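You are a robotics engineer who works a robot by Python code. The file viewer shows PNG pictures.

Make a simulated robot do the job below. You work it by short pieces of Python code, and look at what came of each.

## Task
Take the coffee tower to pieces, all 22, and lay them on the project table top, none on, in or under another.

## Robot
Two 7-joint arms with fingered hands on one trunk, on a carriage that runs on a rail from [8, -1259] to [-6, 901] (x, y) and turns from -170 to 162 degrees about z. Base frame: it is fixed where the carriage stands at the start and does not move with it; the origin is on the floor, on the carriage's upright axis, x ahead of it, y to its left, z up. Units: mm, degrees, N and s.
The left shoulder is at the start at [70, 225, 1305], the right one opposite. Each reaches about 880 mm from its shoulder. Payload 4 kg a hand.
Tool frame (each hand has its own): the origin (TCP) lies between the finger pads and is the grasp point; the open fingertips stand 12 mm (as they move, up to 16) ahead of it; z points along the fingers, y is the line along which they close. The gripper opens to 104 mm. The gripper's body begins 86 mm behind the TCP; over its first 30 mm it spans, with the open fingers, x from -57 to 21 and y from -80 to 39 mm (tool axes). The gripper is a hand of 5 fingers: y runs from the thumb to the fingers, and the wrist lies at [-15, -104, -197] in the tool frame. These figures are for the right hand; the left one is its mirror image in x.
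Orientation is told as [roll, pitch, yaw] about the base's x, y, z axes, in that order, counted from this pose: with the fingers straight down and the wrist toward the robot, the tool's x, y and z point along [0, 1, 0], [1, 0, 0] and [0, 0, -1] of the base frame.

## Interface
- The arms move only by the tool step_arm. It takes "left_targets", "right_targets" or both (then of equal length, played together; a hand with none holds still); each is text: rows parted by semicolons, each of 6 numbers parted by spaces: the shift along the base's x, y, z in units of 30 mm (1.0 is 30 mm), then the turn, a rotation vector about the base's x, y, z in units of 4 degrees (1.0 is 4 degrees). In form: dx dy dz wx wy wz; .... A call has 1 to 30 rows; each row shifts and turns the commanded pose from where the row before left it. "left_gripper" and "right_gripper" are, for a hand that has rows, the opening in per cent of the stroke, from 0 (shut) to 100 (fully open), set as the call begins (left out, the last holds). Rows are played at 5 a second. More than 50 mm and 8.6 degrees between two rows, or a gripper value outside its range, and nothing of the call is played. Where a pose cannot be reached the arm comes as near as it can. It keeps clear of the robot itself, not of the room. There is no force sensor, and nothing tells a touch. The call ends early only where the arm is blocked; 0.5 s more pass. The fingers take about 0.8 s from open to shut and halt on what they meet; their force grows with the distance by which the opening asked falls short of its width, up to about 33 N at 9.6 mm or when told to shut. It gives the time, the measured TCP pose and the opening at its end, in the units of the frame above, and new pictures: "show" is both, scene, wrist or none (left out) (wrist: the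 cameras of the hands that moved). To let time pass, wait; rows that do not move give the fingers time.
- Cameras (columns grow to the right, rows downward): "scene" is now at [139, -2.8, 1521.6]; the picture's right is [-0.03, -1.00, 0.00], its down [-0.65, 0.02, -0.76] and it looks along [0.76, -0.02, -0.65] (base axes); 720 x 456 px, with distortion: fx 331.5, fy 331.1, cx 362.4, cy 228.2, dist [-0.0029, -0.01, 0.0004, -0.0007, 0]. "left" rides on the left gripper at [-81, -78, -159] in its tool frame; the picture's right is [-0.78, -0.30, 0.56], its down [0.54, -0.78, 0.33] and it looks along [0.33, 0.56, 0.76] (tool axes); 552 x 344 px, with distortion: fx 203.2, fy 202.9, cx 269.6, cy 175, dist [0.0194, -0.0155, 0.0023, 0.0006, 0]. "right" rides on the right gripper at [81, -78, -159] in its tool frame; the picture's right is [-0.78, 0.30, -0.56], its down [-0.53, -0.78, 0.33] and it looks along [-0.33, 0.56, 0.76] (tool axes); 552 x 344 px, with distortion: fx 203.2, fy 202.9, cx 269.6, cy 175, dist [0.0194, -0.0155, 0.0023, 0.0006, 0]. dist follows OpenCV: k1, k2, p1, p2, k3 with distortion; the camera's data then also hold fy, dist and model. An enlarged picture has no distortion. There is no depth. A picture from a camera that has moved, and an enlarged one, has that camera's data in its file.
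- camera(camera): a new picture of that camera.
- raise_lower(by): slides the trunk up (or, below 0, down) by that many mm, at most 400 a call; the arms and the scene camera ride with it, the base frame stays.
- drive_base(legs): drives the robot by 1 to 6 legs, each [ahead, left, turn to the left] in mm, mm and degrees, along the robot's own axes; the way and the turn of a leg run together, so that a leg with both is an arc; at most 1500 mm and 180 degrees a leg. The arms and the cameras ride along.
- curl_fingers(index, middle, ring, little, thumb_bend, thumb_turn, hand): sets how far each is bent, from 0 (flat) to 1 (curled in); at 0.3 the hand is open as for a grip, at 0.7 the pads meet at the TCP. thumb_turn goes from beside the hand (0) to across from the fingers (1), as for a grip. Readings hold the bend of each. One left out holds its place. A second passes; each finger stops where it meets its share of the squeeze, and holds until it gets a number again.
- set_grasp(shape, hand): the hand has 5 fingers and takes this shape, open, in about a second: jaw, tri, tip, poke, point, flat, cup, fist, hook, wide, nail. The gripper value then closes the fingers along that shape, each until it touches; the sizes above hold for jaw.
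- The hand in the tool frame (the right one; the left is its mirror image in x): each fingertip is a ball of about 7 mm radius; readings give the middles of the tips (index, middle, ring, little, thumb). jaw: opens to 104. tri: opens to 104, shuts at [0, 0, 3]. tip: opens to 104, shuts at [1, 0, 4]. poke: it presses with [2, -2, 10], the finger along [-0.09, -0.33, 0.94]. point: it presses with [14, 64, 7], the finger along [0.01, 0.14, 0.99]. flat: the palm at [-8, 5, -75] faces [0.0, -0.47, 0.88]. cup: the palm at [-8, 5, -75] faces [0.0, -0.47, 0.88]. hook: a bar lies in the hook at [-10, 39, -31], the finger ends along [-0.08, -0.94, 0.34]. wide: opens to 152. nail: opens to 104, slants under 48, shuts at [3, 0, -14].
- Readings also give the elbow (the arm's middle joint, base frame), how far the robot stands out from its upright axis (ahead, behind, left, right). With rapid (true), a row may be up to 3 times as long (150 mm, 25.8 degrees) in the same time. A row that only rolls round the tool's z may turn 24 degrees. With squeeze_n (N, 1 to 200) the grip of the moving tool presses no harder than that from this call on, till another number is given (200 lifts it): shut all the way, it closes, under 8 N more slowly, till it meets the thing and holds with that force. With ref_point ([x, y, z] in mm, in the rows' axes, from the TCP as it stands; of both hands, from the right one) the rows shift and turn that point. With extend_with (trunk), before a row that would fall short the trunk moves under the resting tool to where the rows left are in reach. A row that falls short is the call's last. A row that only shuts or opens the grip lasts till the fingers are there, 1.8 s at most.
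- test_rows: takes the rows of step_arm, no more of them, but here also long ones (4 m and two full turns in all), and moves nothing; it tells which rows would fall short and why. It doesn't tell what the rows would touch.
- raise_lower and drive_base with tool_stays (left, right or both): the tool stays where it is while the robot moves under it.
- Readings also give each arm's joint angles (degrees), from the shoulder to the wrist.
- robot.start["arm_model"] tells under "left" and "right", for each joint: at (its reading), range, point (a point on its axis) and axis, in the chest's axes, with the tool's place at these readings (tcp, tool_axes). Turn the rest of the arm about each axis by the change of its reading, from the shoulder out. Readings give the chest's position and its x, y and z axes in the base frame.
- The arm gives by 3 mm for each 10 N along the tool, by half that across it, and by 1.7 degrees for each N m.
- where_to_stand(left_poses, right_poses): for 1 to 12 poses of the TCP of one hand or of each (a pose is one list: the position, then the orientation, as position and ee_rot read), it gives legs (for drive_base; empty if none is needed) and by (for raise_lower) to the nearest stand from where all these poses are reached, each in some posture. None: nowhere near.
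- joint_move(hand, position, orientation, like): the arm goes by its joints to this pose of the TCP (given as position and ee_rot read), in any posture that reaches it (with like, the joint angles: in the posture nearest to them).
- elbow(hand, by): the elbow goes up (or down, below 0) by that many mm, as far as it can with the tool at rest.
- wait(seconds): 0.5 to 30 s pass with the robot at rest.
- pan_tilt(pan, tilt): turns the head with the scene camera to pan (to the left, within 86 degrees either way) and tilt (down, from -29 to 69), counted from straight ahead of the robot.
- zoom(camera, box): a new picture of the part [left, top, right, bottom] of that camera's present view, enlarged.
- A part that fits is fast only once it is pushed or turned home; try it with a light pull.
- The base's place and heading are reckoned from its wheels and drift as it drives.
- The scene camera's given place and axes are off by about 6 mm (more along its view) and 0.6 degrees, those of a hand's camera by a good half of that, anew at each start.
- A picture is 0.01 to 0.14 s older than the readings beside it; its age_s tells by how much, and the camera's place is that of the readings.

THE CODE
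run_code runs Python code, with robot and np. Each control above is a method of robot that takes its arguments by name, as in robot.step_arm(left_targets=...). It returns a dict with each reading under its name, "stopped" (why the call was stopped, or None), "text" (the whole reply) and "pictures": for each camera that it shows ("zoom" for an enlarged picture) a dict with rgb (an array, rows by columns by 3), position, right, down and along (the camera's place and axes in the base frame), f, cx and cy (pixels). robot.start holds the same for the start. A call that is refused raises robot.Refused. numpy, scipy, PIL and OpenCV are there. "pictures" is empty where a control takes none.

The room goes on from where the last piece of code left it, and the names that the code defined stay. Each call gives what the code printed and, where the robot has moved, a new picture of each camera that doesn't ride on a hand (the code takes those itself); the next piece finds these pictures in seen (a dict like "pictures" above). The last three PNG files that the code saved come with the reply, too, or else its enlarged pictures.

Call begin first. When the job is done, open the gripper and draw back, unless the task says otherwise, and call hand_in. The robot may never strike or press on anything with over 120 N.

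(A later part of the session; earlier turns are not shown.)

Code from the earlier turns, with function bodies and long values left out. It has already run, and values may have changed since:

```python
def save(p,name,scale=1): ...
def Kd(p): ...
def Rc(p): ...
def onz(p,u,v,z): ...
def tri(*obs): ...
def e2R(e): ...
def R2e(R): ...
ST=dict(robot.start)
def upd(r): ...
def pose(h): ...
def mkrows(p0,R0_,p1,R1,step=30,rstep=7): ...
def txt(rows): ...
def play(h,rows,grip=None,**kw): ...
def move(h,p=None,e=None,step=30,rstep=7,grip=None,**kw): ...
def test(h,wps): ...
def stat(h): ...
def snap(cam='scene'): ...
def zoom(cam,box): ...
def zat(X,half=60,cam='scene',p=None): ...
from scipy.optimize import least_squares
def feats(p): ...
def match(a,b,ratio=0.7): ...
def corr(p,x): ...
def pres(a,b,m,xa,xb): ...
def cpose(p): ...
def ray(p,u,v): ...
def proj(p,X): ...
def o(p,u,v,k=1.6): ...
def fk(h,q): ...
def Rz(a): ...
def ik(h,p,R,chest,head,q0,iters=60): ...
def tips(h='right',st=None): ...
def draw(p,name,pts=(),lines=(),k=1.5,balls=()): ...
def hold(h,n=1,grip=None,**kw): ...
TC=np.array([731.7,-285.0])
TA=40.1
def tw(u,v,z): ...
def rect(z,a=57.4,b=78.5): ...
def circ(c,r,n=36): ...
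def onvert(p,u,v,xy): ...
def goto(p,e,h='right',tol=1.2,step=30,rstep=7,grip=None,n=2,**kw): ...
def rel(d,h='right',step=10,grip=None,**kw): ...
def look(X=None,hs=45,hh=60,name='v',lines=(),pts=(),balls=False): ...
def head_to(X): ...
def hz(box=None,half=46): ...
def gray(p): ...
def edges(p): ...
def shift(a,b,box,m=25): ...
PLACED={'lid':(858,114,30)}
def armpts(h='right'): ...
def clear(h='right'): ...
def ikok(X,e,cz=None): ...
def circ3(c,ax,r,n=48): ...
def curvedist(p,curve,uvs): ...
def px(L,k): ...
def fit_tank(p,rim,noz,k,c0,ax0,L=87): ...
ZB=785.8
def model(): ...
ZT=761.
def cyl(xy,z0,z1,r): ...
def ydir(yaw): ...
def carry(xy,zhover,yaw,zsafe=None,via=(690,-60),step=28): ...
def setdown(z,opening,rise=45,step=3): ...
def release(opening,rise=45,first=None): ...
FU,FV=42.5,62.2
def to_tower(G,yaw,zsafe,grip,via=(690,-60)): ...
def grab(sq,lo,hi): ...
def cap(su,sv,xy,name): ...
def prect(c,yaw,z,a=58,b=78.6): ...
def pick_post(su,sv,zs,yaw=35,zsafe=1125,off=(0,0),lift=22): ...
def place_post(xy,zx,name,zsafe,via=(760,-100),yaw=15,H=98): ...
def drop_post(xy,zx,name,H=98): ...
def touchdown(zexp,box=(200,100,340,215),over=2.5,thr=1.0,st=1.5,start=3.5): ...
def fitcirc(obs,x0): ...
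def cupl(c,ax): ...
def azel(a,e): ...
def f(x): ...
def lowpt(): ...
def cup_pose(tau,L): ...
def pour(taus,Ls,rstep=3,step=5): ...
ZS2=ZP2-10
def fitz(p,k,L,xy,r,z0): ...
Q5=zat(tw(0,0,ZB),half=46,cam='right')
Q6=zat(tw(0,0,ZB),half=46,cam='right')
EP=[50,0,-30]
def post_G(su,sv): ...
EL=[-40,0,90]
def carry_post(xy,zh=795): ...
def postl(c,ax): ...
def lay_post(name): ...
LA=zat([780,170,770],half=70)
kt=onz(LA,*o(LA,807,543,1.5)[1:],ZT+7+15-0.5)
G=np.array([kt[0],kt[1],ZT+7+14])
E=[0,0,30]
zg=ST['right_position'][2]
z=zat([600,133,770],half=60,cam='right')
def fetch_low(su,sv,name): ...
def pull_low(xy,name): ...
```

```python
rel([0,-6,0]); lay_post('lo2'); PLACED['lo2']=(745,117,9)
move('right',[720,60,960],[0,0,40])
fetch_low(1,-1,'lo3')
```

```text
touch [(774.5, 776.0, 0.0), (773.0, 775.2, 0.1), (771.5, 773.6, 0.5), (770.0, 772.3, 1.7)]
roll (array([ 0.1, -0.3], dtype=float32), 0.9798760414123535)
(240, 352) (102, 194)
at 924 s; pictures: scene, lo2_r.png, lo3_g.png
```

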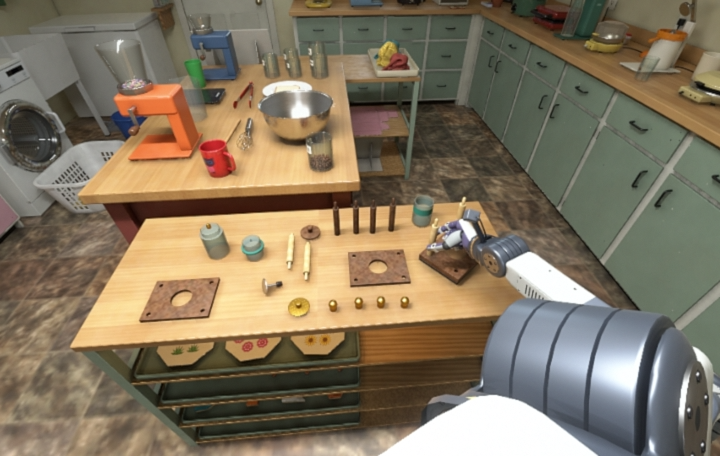

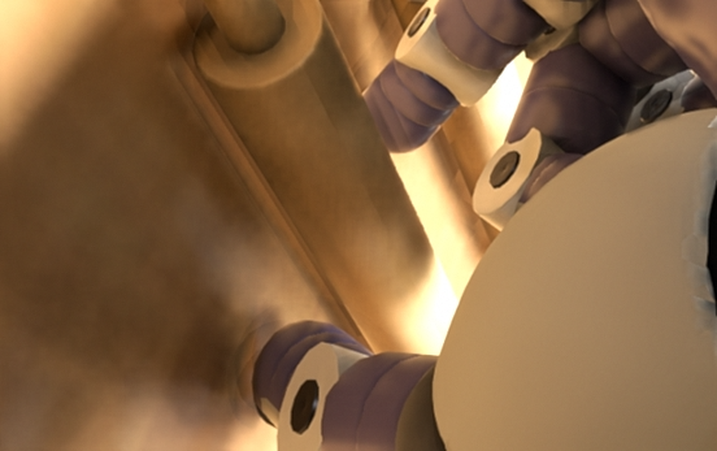

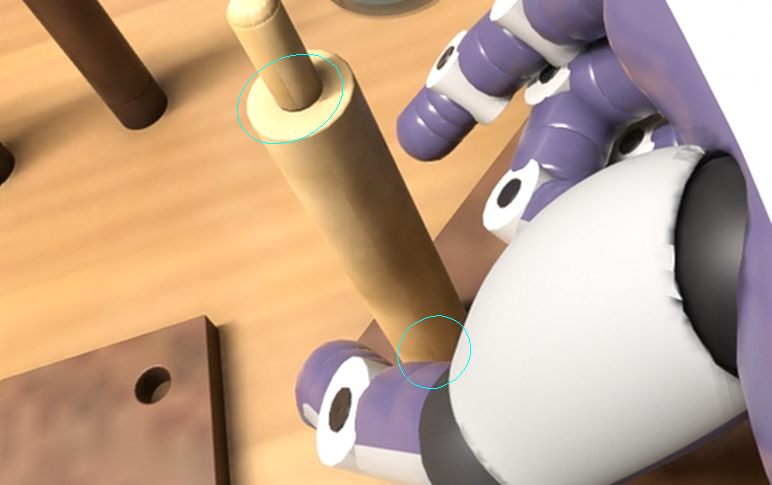

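```python
pull_low((745,63),'lo3')
```

```text
grab [724.9, -214.7, 839.9] 12.3 [[0.6, 9.3, 4.6], [-8.0, -2.6, -58.0], [0.4, -16.6, 2.8]]
right [745.6, 63.6, 795.4] [-39.8, 0.2, 89.6] gap 12.1 q [62.1, 65.4, -99.9, 84.8, 4.6, -12.4, 30.0] elb [499.0, -263.1, 1146.0] chest [0.2, 1.1, 1224.6] t 940.9
(304, 446) (264, 339) (179, 195)
at 941 s; pictures: scene, lo3_h.png
```

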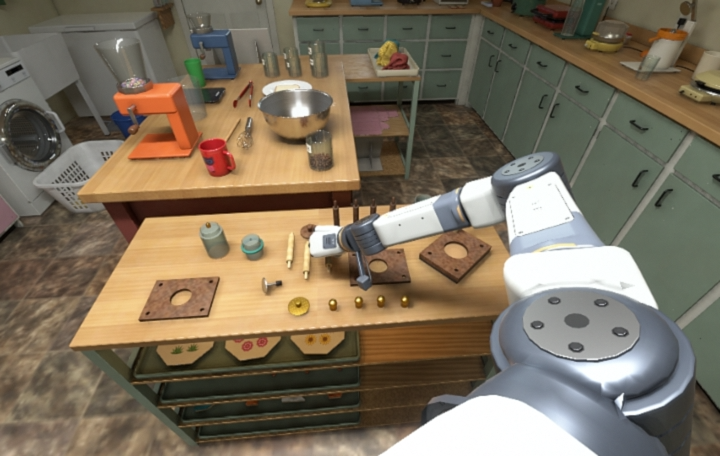

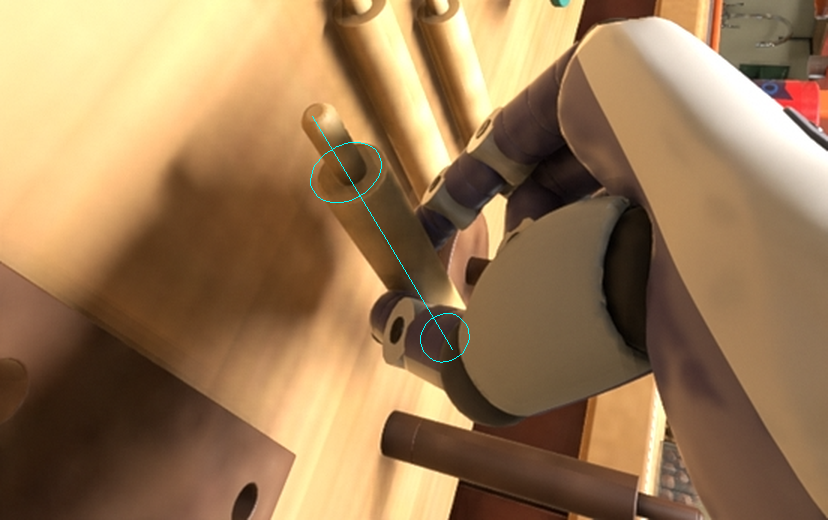

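```python
lay_post('lo3'); PLACED['lo3']=(745,62,9)
move('right',[720,20,970],[0,0,40])
fetch_low(1,1,'lo4')
print(test('right',[([806,-310,1015],EP),([730,-60,1015],[10,0,30]),([645,295,940],EL),([662,295,772],EL)]))
```

```text
touch [(774.5, 774.8, 0.0), (773.0, 775.0, 0.1), (771.5, 771.8, 0.5), (770.0, 771.7, 1.3)]
roll (array([-0.6,  4.7], dtype=float32), 0.9358985424041748)
(245, 355) (98, 196)
every row is in reach
right fingertips at the last pose, as now bent (base frame): [[664.0, 323.0, 770.0], [638.0, 291.0, 815.0], [645.0, 288.0, 831.0], [649.0, 287.0, 844.0], [663.0, 266.0, 771.0]]
at 967 s; pictures: scene, lo3_r.png, lo4_g.png
```

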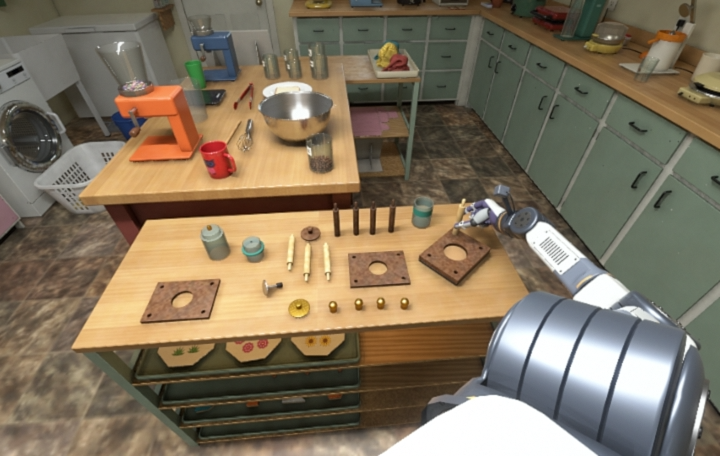

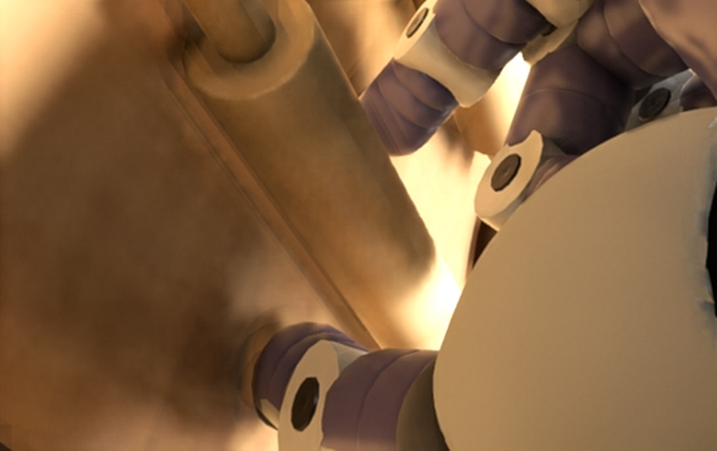

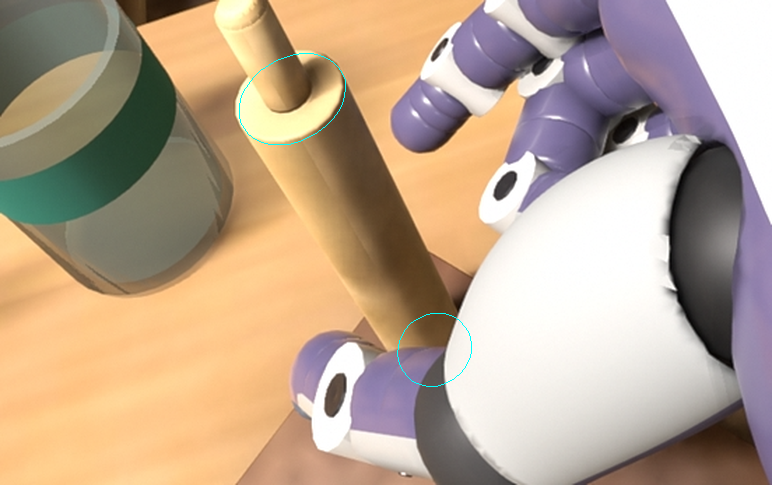

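```python
pull_low((660,294),'lo4')
upd(robot.pan_tilt(pan=-25,tilt=45))
z=zat([660,270,780],half=70); save(z,'a.png',1.3)
```

```text
grab [805.0, -311.6, 840.4] 12.7 [[0.5, 11.2, 3.8], [-8.8, -2.8, -57.9], [0.9, -15.0, 3.0]]
right [659.5, 293.5, 793.4] [-40.1, -0.1, 89.7] gap 12.7 q [75.7, 32.1, -117.5, 76.8, 8.8, -32.3, 46.7] elb [525.0, -63.1, 1146.8] chest [-0.1, -0.4, 1229.2] t 985.8
(305, 447) (392, 339) (325, 193)
at 987 s; pictures: scene, lo4_h.png, a.png
```

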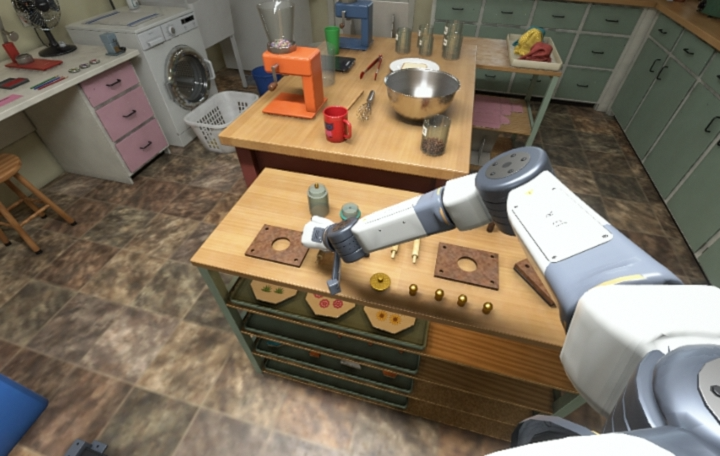

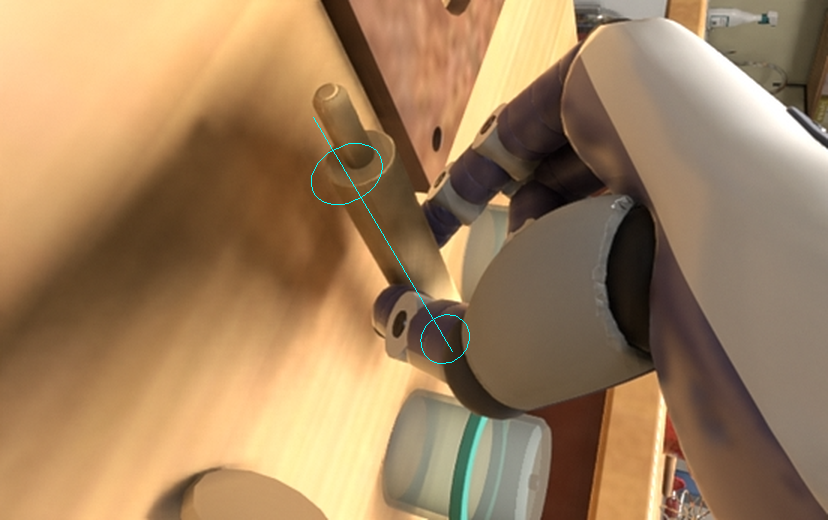

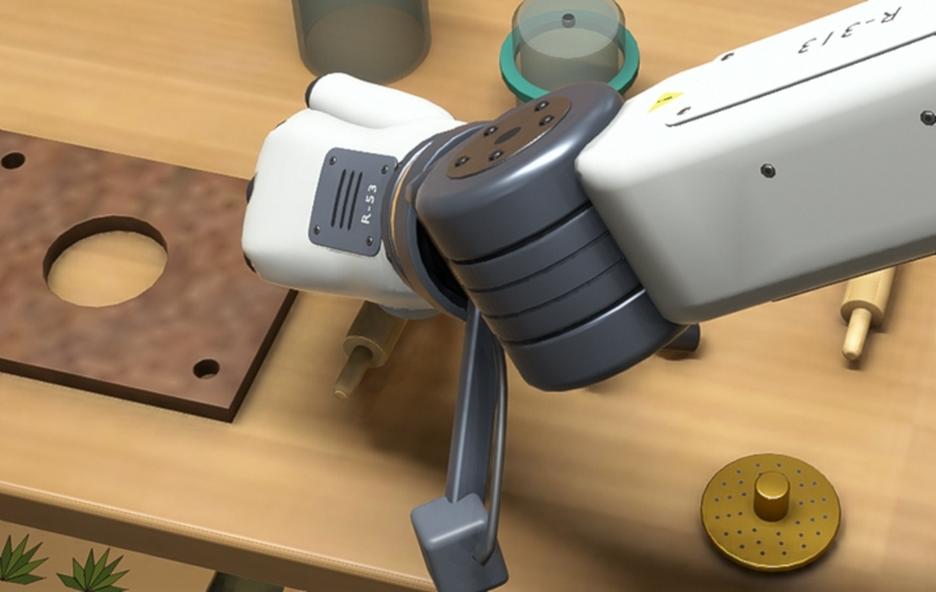

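```python
lay_post('lo4'); PLACED['lo4']=(660,294,9)
move('right',[680,100,980],[0,0,50]); TOWER_TOP=790
upd(robot.pan_tilt(pan=-45,tilt=42))
upd(robot.set_grasp(shape='tri',hand='right'))
move('right',[700,-260,960],[0,0,40],grip=50); move('right',[700,-300,900],[0,0,40]); hold('right',2); stat('right')
V1=zat([720,130,770],half=90); save(V1,'a.png',1.5)
V2=zat(tw(0,0,ZB),half=60); draw(V2,'b.png',k=1.5)
V3=zat(tw(0,0,ZB),half=110,cam='right'); draw(V3,'c.png',k=2,lines=[rect(ZB,61.6,82.5),circ(tw(0,0,ZB),32)])
```

```text
touch [(774.5, 773.2, 0.1), (773.0, 772.7, 1.3), (771.5, 773.2, 12.2)]
roll (array([ 0.1, -0.1], dtype=float32), 0.9834578633308411)
right [701.6, -298.3, 899.5] [-0.1, 0.0, 39.5] gap 51.9 q [113.8, 114.3, -124.0, 84.6, 102.3, -44.8, -35.5] elb [323.5, -439.3, 1173.1] chest [-0.7, -0.4, 1232.0] t 1009.2
at 1009 s; pictures: scene, a.png, b.png, c.png
```

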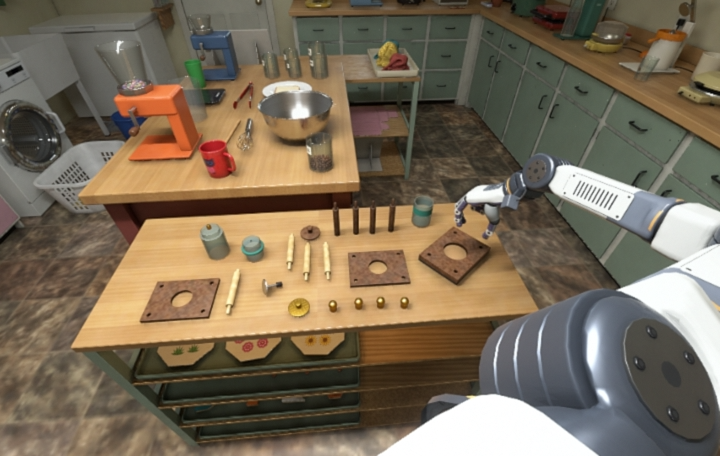

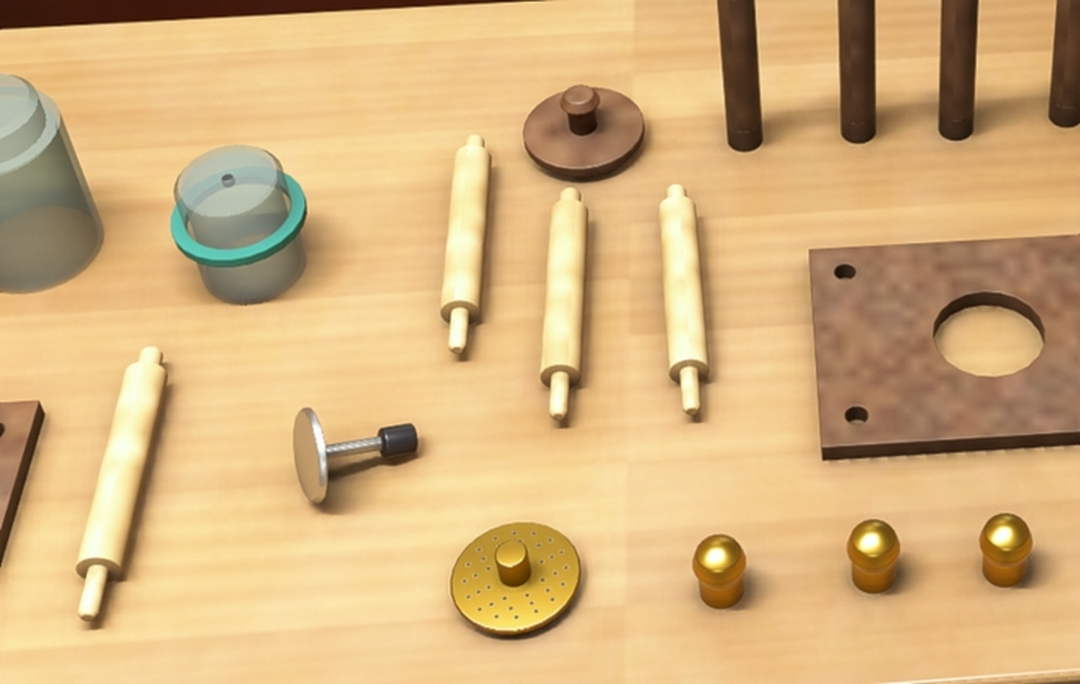

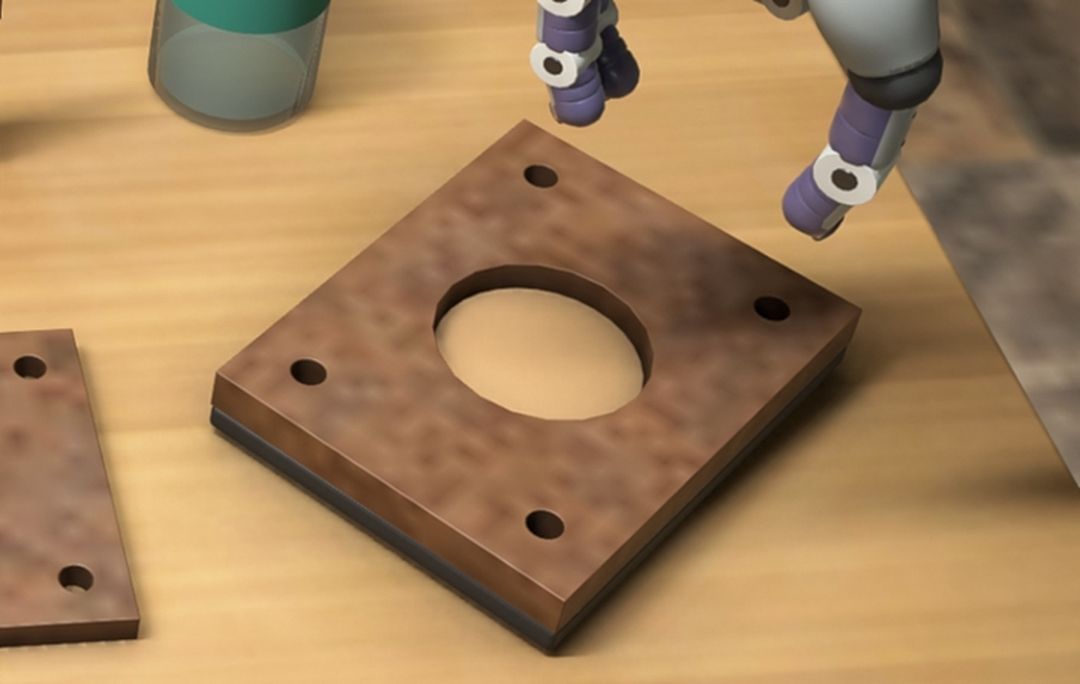

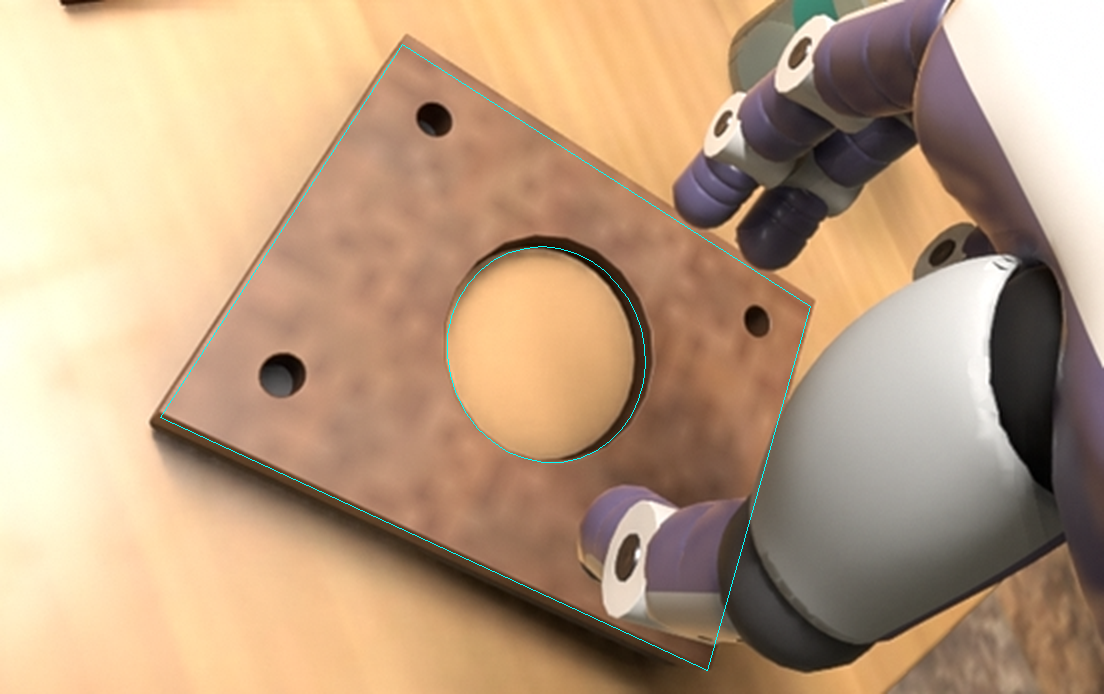

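```python
cF=tw(-61.6,-82.5,0);cL=tw(61.6,-82.5,0)
print('front corner',[onvert(*o(V2,u,v,1.5),cF) for u,v in [(564,602),(557,633),(551,655)]])
print('left corner',[onvert(*o(V2,u,v,1.5),cL) for u,v in [(215,373),(211,403),(210,422)]])
print('corners',tri(o(V2,564,602,1.5),o(V3,154,415,2)),tri(o(V2,215,373,1.5),o(V3,406,35,2)),tri(o(V2,525,119,1.5),o(V3,815,300,2)))
print('hole',fitcirc([(Q5,2,[(590,56),(830,330),(495,671),(228,455),(327,174),(755,521)]),(V2,1.5,[(530,264),(433,322),(560,420),(653,360)]),(Q6,2,[(598,83),(800,360),(512,642),(286,425)])],[734,-287,786,33]))
print('cork',fitcirc([(Q5,2,[(560,76),(700,115),(795,300),(720,520),(480,652)]),(V2,1.5,[(520,288),(460,298),(600,315),(645,375)]),(Q6,2,[(540,100),(700,170),(760,330),(690,540),(490,627)])],[734,-287,779,31]))
upd(robot.set_grasp(shape='wide',hand='right'))
for g in (90,85,82):
    hold('right',2,grip=g); print(g,ST['right_finger_gap'],ST['right_fingertips'])
hold('right',1,grip=97)
```

```text
front corner [array([ 633.4, -263.5,  787.1]), array([ 633.1, -264. ,  773.6]), array([ 633. , -264.2,  763.7])]
left corner [array([ 728.3, -184.3,  787.2]), array([ 728.2, -184.6,  774. ]), array([ 728. , -185.3,  765.6])]
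corners (array([ 631.9, -262.4,  789.3]), array([0.2, 0.2])) (array([ 727.8, -183.5,  789.1]), array([1., 1.])) (array([ 832.5, -309.9,  789.4]), array([1.2, 1.2]))
hole (array([ 733.6, -287.1,  787. ,   33.6]), np.float64(1.9))
cork (array([ 733.4, -287.6,  777.5,   32.2]), np.float64(4.2))
90 136.7 [[6.4, 73.1, -6.9], [-10.8, 74.4, -6.4], [-27.2, 75.5, -10.6], [-44.4, 71.8, -30.7], [-0.2, -72.3, -6.2]]
85 129.1 [[5.7, 70.2, -5.2], [-10.8, 71.4, -2.9], [-27.0, 71.6, -7.9], [-42.9, 68.8, -28.1], [-0.1, -70.2, -5.2]]
82 124.0 [[6.3, 69.2, -2.9], [-10.9, 69.7, -2.5], [-26.7, 69.2, -6.0], [-42.9, 64.0, -23.3], [0.7, -69.3, -3.6]]
at 1015 s; pictures: scene
```

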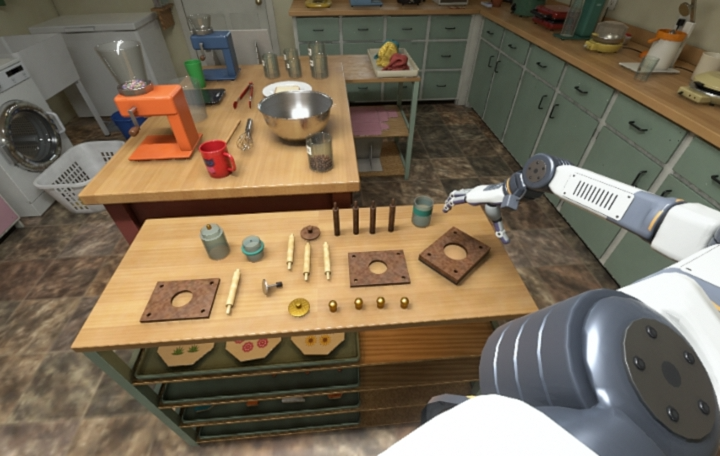

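```python
ZB=787.
E=[0,0,TA]; G=tw(0,-8,779)
move('right',G+[0,0,60],E,step=20); goto(G+[0,0,25],E,step=12); goto(G,E,step=6,tol=1.0); hold('right',2,grip=87); stat('right'); print(tips())
z=zat(tw(0,0,ZB),half=60); draw(z,'a.png',balls=tips(),lines=[rect(ZB,61.6,82.5)],k=1.3)
grab(22,108,128); print(ST['right_fingertips'])
rel([0,0,14],step=2); hold('right'); stat('right'); print(ST['right_fingertips'])
W1=zat(tw(0,0,ZB),half=60); draw(W1,'b.png',lines=[rect(ZB+13,61.6,82.5)])
```

```text
right [726.9, -279.2, 799.1] [-0.3, 0.3, 39.6] gap 131.6 q [99.7, 91.8, -147.8, 70.2, 165.0, -20.4, -76.9] elb [422.2, -382.3, 1216.0] chest [-0.3, 0.6, 1234.2] t 1021.0
[[ 778.7 -228.2  804.7]
 [ 790.6 -240.   804.4]
 [ 800.6 -253.6  808.6]
 [ 806.6 -269.6  826.1]
 [ 671.3 -325.8  806.6]]
grab [726.9, -279.2, 799.0] 0.0 [[10.7, -2.4, 1.8], [-11.0, 2.0, 2.6], [-0.8, 3.1, -1.1]]
Traceback (most recent call last):
  File "code106", line 6, in <module>
    grab(22,108,128); print(ST['right_fingertips'])
    ~~~~^^^^^^^^^^^^
  File "code49", line 12, in grab
    assert lo<=g<=hi,'gap out of range'
           ^^^^^^^^^
AssertionError: gap out of range
at 1027 s; pictures: scene, a.png
```

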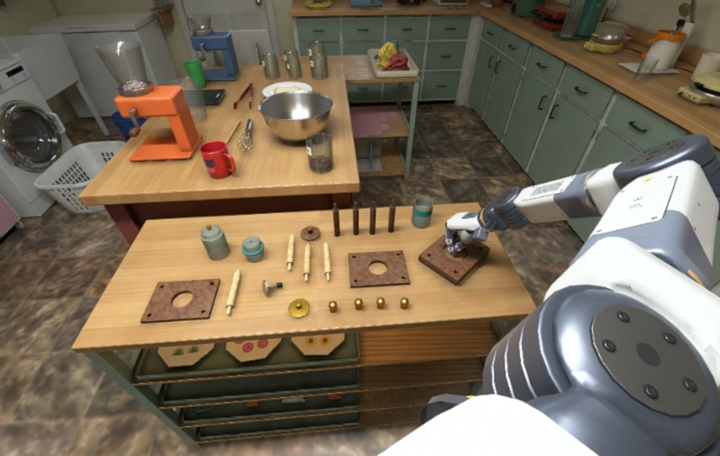

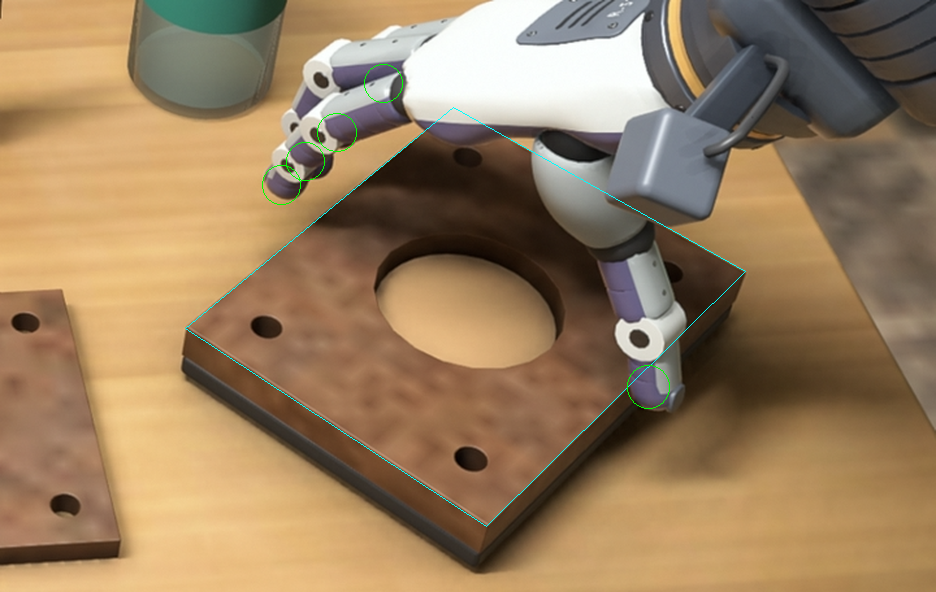

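```python
move('right',[727,-280,870],E,step=12); stat('right')
hold('right',1,grip=97)
upd(robot.raise_lower(by=-90,tool_stays='right')); stat('right')
upd(robot.elbow(hand='right',by=-90)); stat('right'); print(clear())
print(test('right',[(G,E)]))
z=zat(tw(0,0,ZB),half=60); draw(z,'a.png',lines=[rect(ZB,61.6,82.5)],k=1.3)
```

```text
right [727.3, -282.3, 869.1] [0.1, -0.2, 39.6] gap 0.0 q [90.5, 101.5, -121.0, 77.6, 128.3, -29.3, -47.9] elb [381.5, -415.0, 1223.0] chest [-0.4, 0.5, 1234.2] t 1028.7
right [727.2, -282.3, 869.4] [0.1, -0.2, 39.6] gap 148.7 q [85.1, 107.3, -100.5, 83.6, 114.1, -42.2, -34.6] elb [352.5, -429.9, 1147.6] chest [0.6, 0.8, 1145.2] t 1031.8
right [727.7, -282.1, 869.0] [0.1, -0.2, 39.6] gap 148.7 q [129.0, 113.7, -122.7, 83.6, 92.5, -58.8, -29.6] elb [341.9, -422.0, 1059.7] chest [0.9, 0.8, 1145.0] t 1033.3
(281, 299)
every row is in reach
right fingertips at the last pose, as now bent (base frame): [[784.0, -225.0, 791.0], [796.0, -238.0, 790.0], [807.0, -250.0, 794.0], [814.0, -267.0, 815.0], [665.0, -334.0, 792.0]]
at 1033 s; pictures: scene, a.png
```

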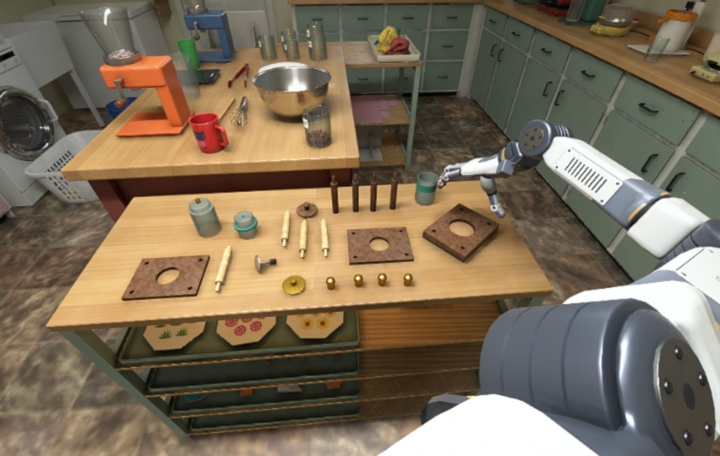

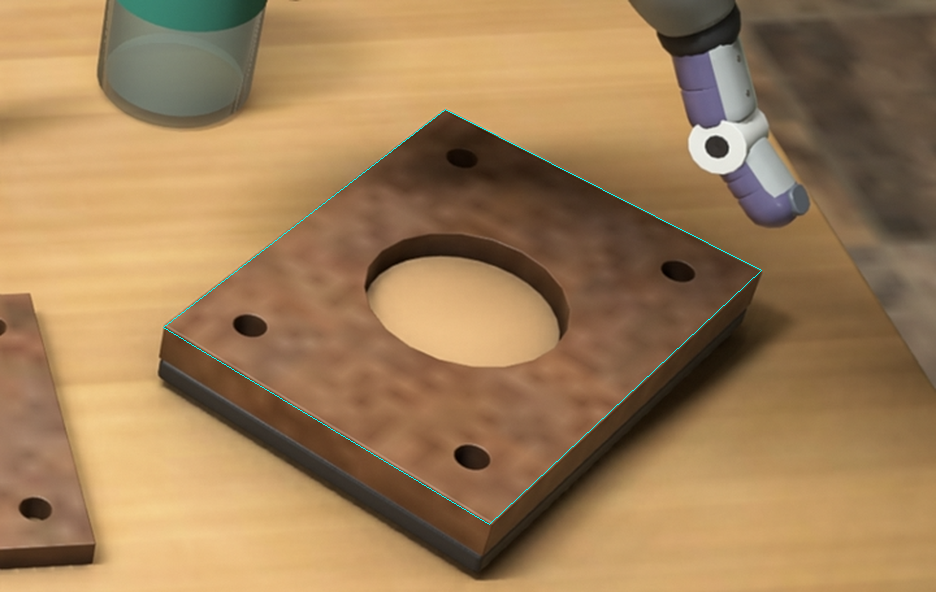

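```python
goto(G+[0,0,25],E,step=12); goto(G,E,step=6,tol=1.0); hold('right',2,grip=87); stat('right'); print(tips())
z=zat(tw(0,0,ZB),half=60); draw(z,'a.png',balls=tips(),lines=[rect(ZB,61.6,82.5)],k=1.3)
assert np.linalg.norm(pose('right')[0]-G)<2.5
grab(22,108,128); print(ST['right_fingertips'])
rel([0,0,14],step=2); hold('right'); stat('right'); print(ST['right_fingertips'])
W1=zat(tw(0,0,ZB),half=60); draw(W1,'b.png',lines=[rect(ZB+13,61.6,82.5)])
```

```text
right [728.4, -282.9, 779.6] [-0.1, -0.3, 39.7] gap 132.4 q [135.7, 113.7, -141.3, 77.2, 96.9, -46.5, -36.9] elb [348.0, -416.3, 1045.6] chest [-0.9, 0.4, 1144.8] t 1040.1
[[ 781.1 -231.2  785.5]
 [ 791.4 -245.4  785.2]
 [ 802.8 -256.1  789.7]
 [ 809.6 -271.3  810. ]
 [ 671.8 -328.9  786. ]]
grab [727.4, -281.7, 781.1] 119.6 [[6.1, 68.5, -1.3], [-10.9, 66.5, -1.2], [-0.2, -66.5, -2.1]]
[[6.1, 68.5, -1.3], [-10.9, 66.5, -1.2], [-28.2, 67.4, -3.7], [-43.0, 59.1, -20.5], [-0.2, -66.5, -2.1]]
right [729.0, -279.9, 800.4] [-0.1, -0.9, 39.9] gap 36.2 q [133.7, 113.7, -137.2, 78.8, 96.3, -48.2, -35.5] elb [345.9, -419.0, 1048.4] chest [-1.4, 0.4, 1144.4] t 1044.7
[[6.1, 31.5, 5.0], [-10.7, 38.2, 3.9], [-26.8, 62.4, -1.6], [-43.2, 43.2, -12.8], [0.7, -14.1, 2.7]]
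at 1045 s; pictures: scene, a.png, b.png
```

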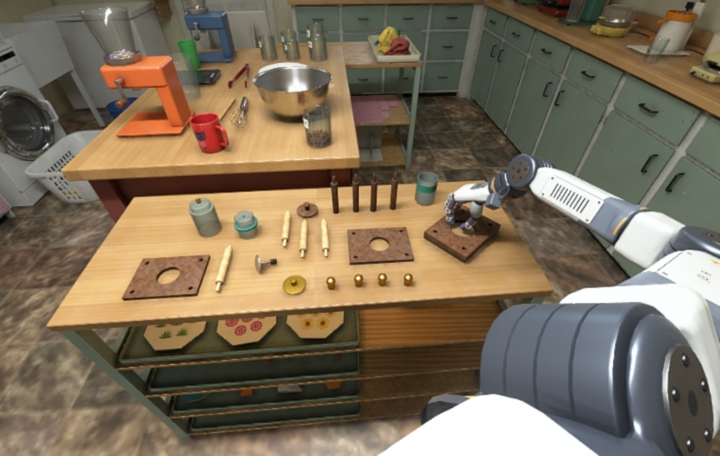

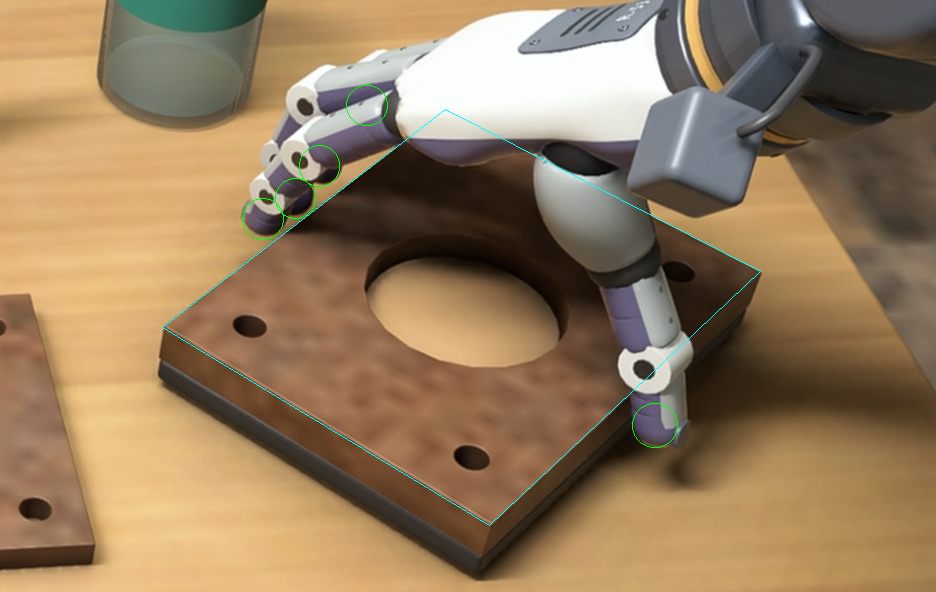

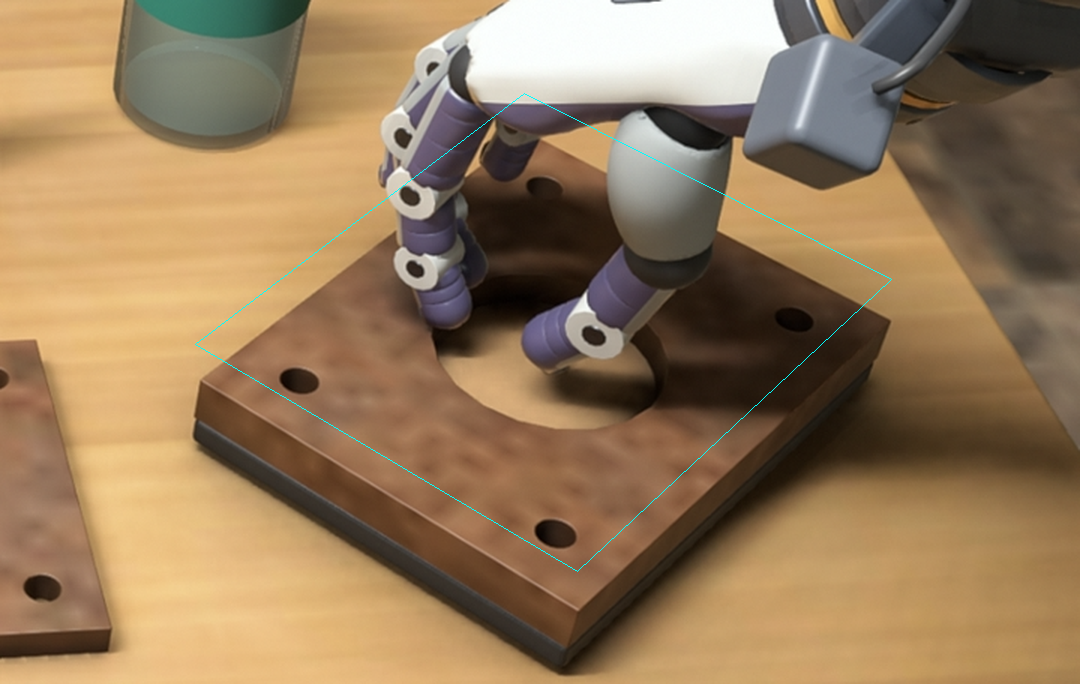

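```python
rel([0,0,25],step=8); hold('right',1,grip=60); 
move('right',[790,-300,900],[0,0,0],step=20); hold('right',2); stat('right')
X1=zat(tw(0,0,ZB),half=50,cam='right'); save(X1,'b.png',2)
X3=zat(tw(0,0,ZB),half=110,cam='right'); draw(X3,'c.png',k=2,lines=[rect(ZB,61.6,82.5),circ(tw(0,0,ZB),33.6)])
move('right',[790,-330,950],[0,0,0],step=20); hold('right',2)
X2=zat(tw(0,0,ZB),half=60); draw(X2,'a.png',lines=[rect(ZB,61.6,82.5)],k=1.5)
```

```text
right [788.6, -300.4, 899.8] [0.1, -0.2, -0.2] gap 92.4 q [125.7, 104.7, -122.7, 82.6, 66.2, -56.7, 25.7] elb [377.8, -409.7, 1091.1] chest [0.5, -1.0, 1143.9] t 1050.3
at 1052 s; pictures: scene, b.png, c.png, a.png
```

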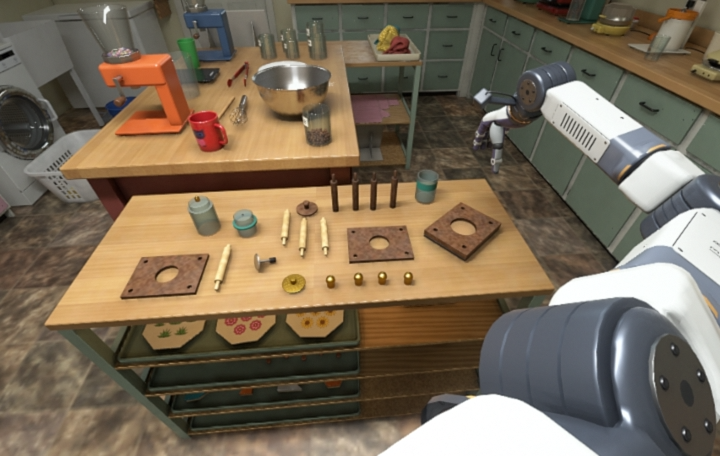

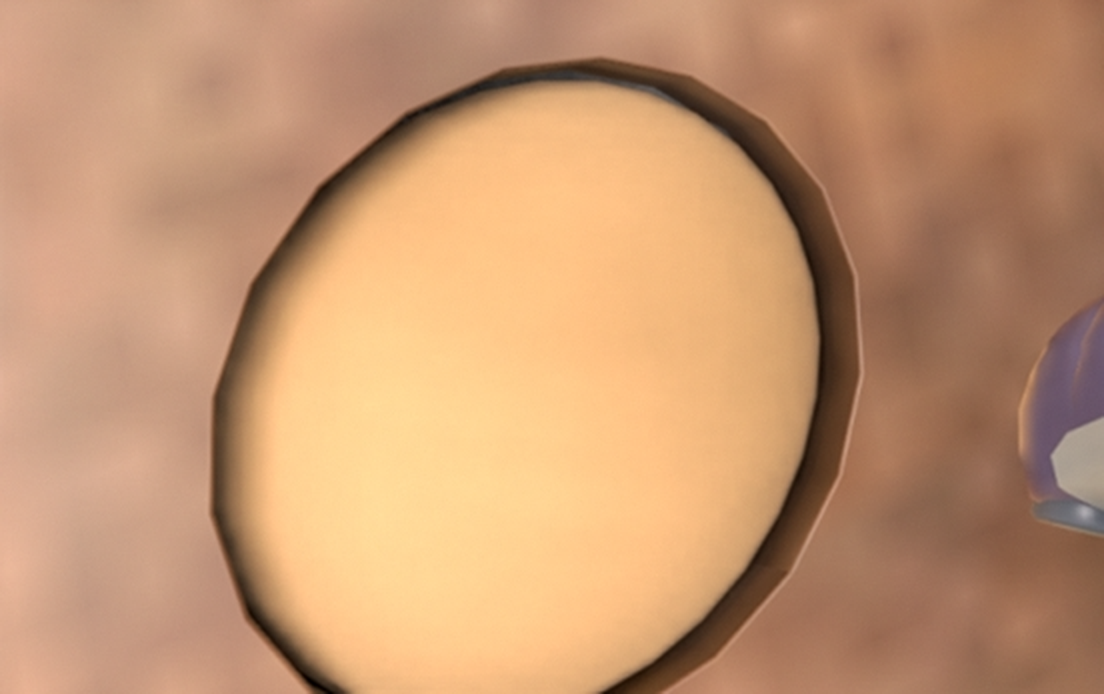

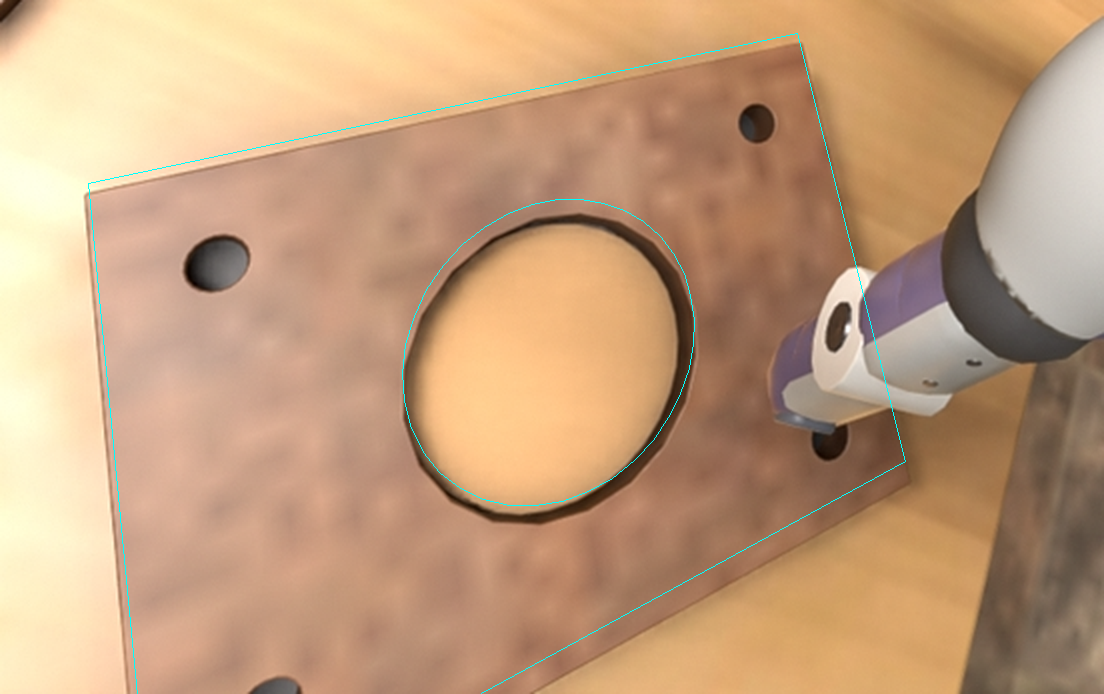

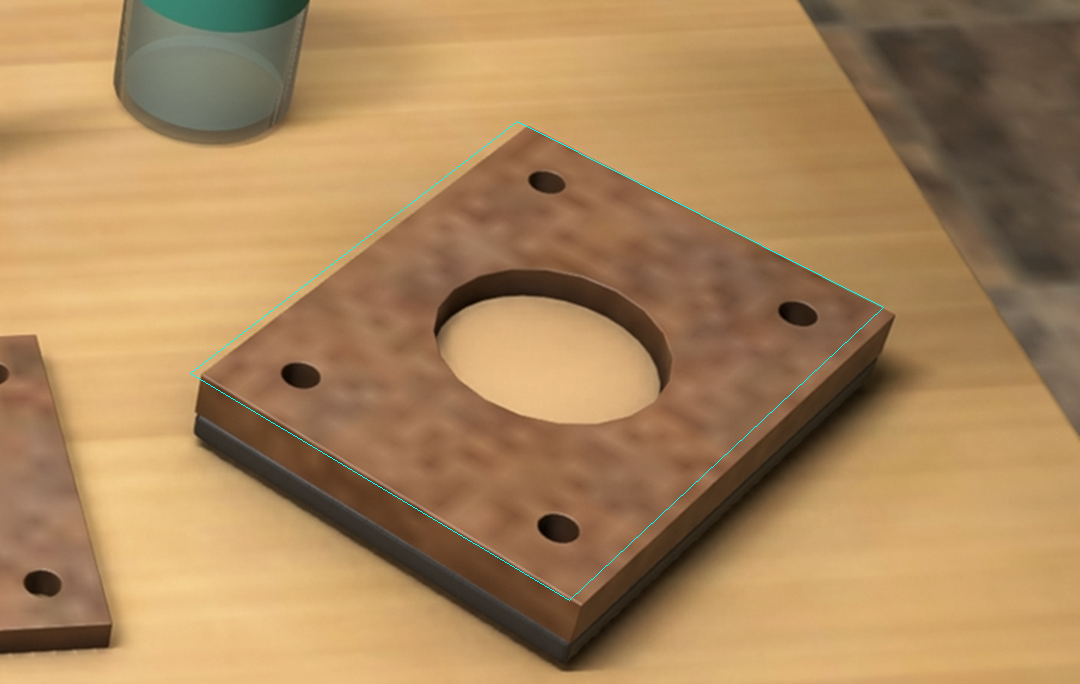

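```python
def fitbase(obs,z=787):
    global TC,TA
    def f(x):
        global TC,TA
        TC=x[:2];TA=x[2]
        return np.concatenate([proj(p,tw(su*61.6,sv*82.5,z))[0]-px([uv],k)[0] for p,k,su,sv,uv in obs])
    s=least_squares(f,np.r_[TC,TA]); f(s.x); print('base',s.x.round(2).tolist(),np.abs(s.fun).max())
fitbase([(X2,1.5,1,-1,(201,376)),(X2,1.5,1,1,(527,126)),(X2,1.5,-1,1,(895,315)),(X2,1.5,-1,-1,(581,603)),(X3,2,1,-1,(87,195)),(X3,2,1,1,(801,42)),(X3,2,-1,1,(910,480))])
upd(robot.set_grasp(shape='poke',hand='right')); print(ST['right_fingertips'])
VIEW=np.array([790,-300,900.])
goto(VIEW,[0,0,0]); hold('right',2)
X4=zat(tw(0,0,ZB),half=56,cam='right'); save(X4,'a.png',2)
z=zat(pose('right')[0],half=60); draw(z,'b.png',balls=tips())
```

```text
base [731.32, -289.32, 39.57] 2.6721305329501206
[[2.0, 3.9, 4.5], [-8.6, -2.7, -42.0], [-25.2, -7.6, -49.0], [-38.4, -7.9, -57.1], [11.2, -1.0, -36.8]]
at 1055 s; pictures: scene, a.png, b.png
```

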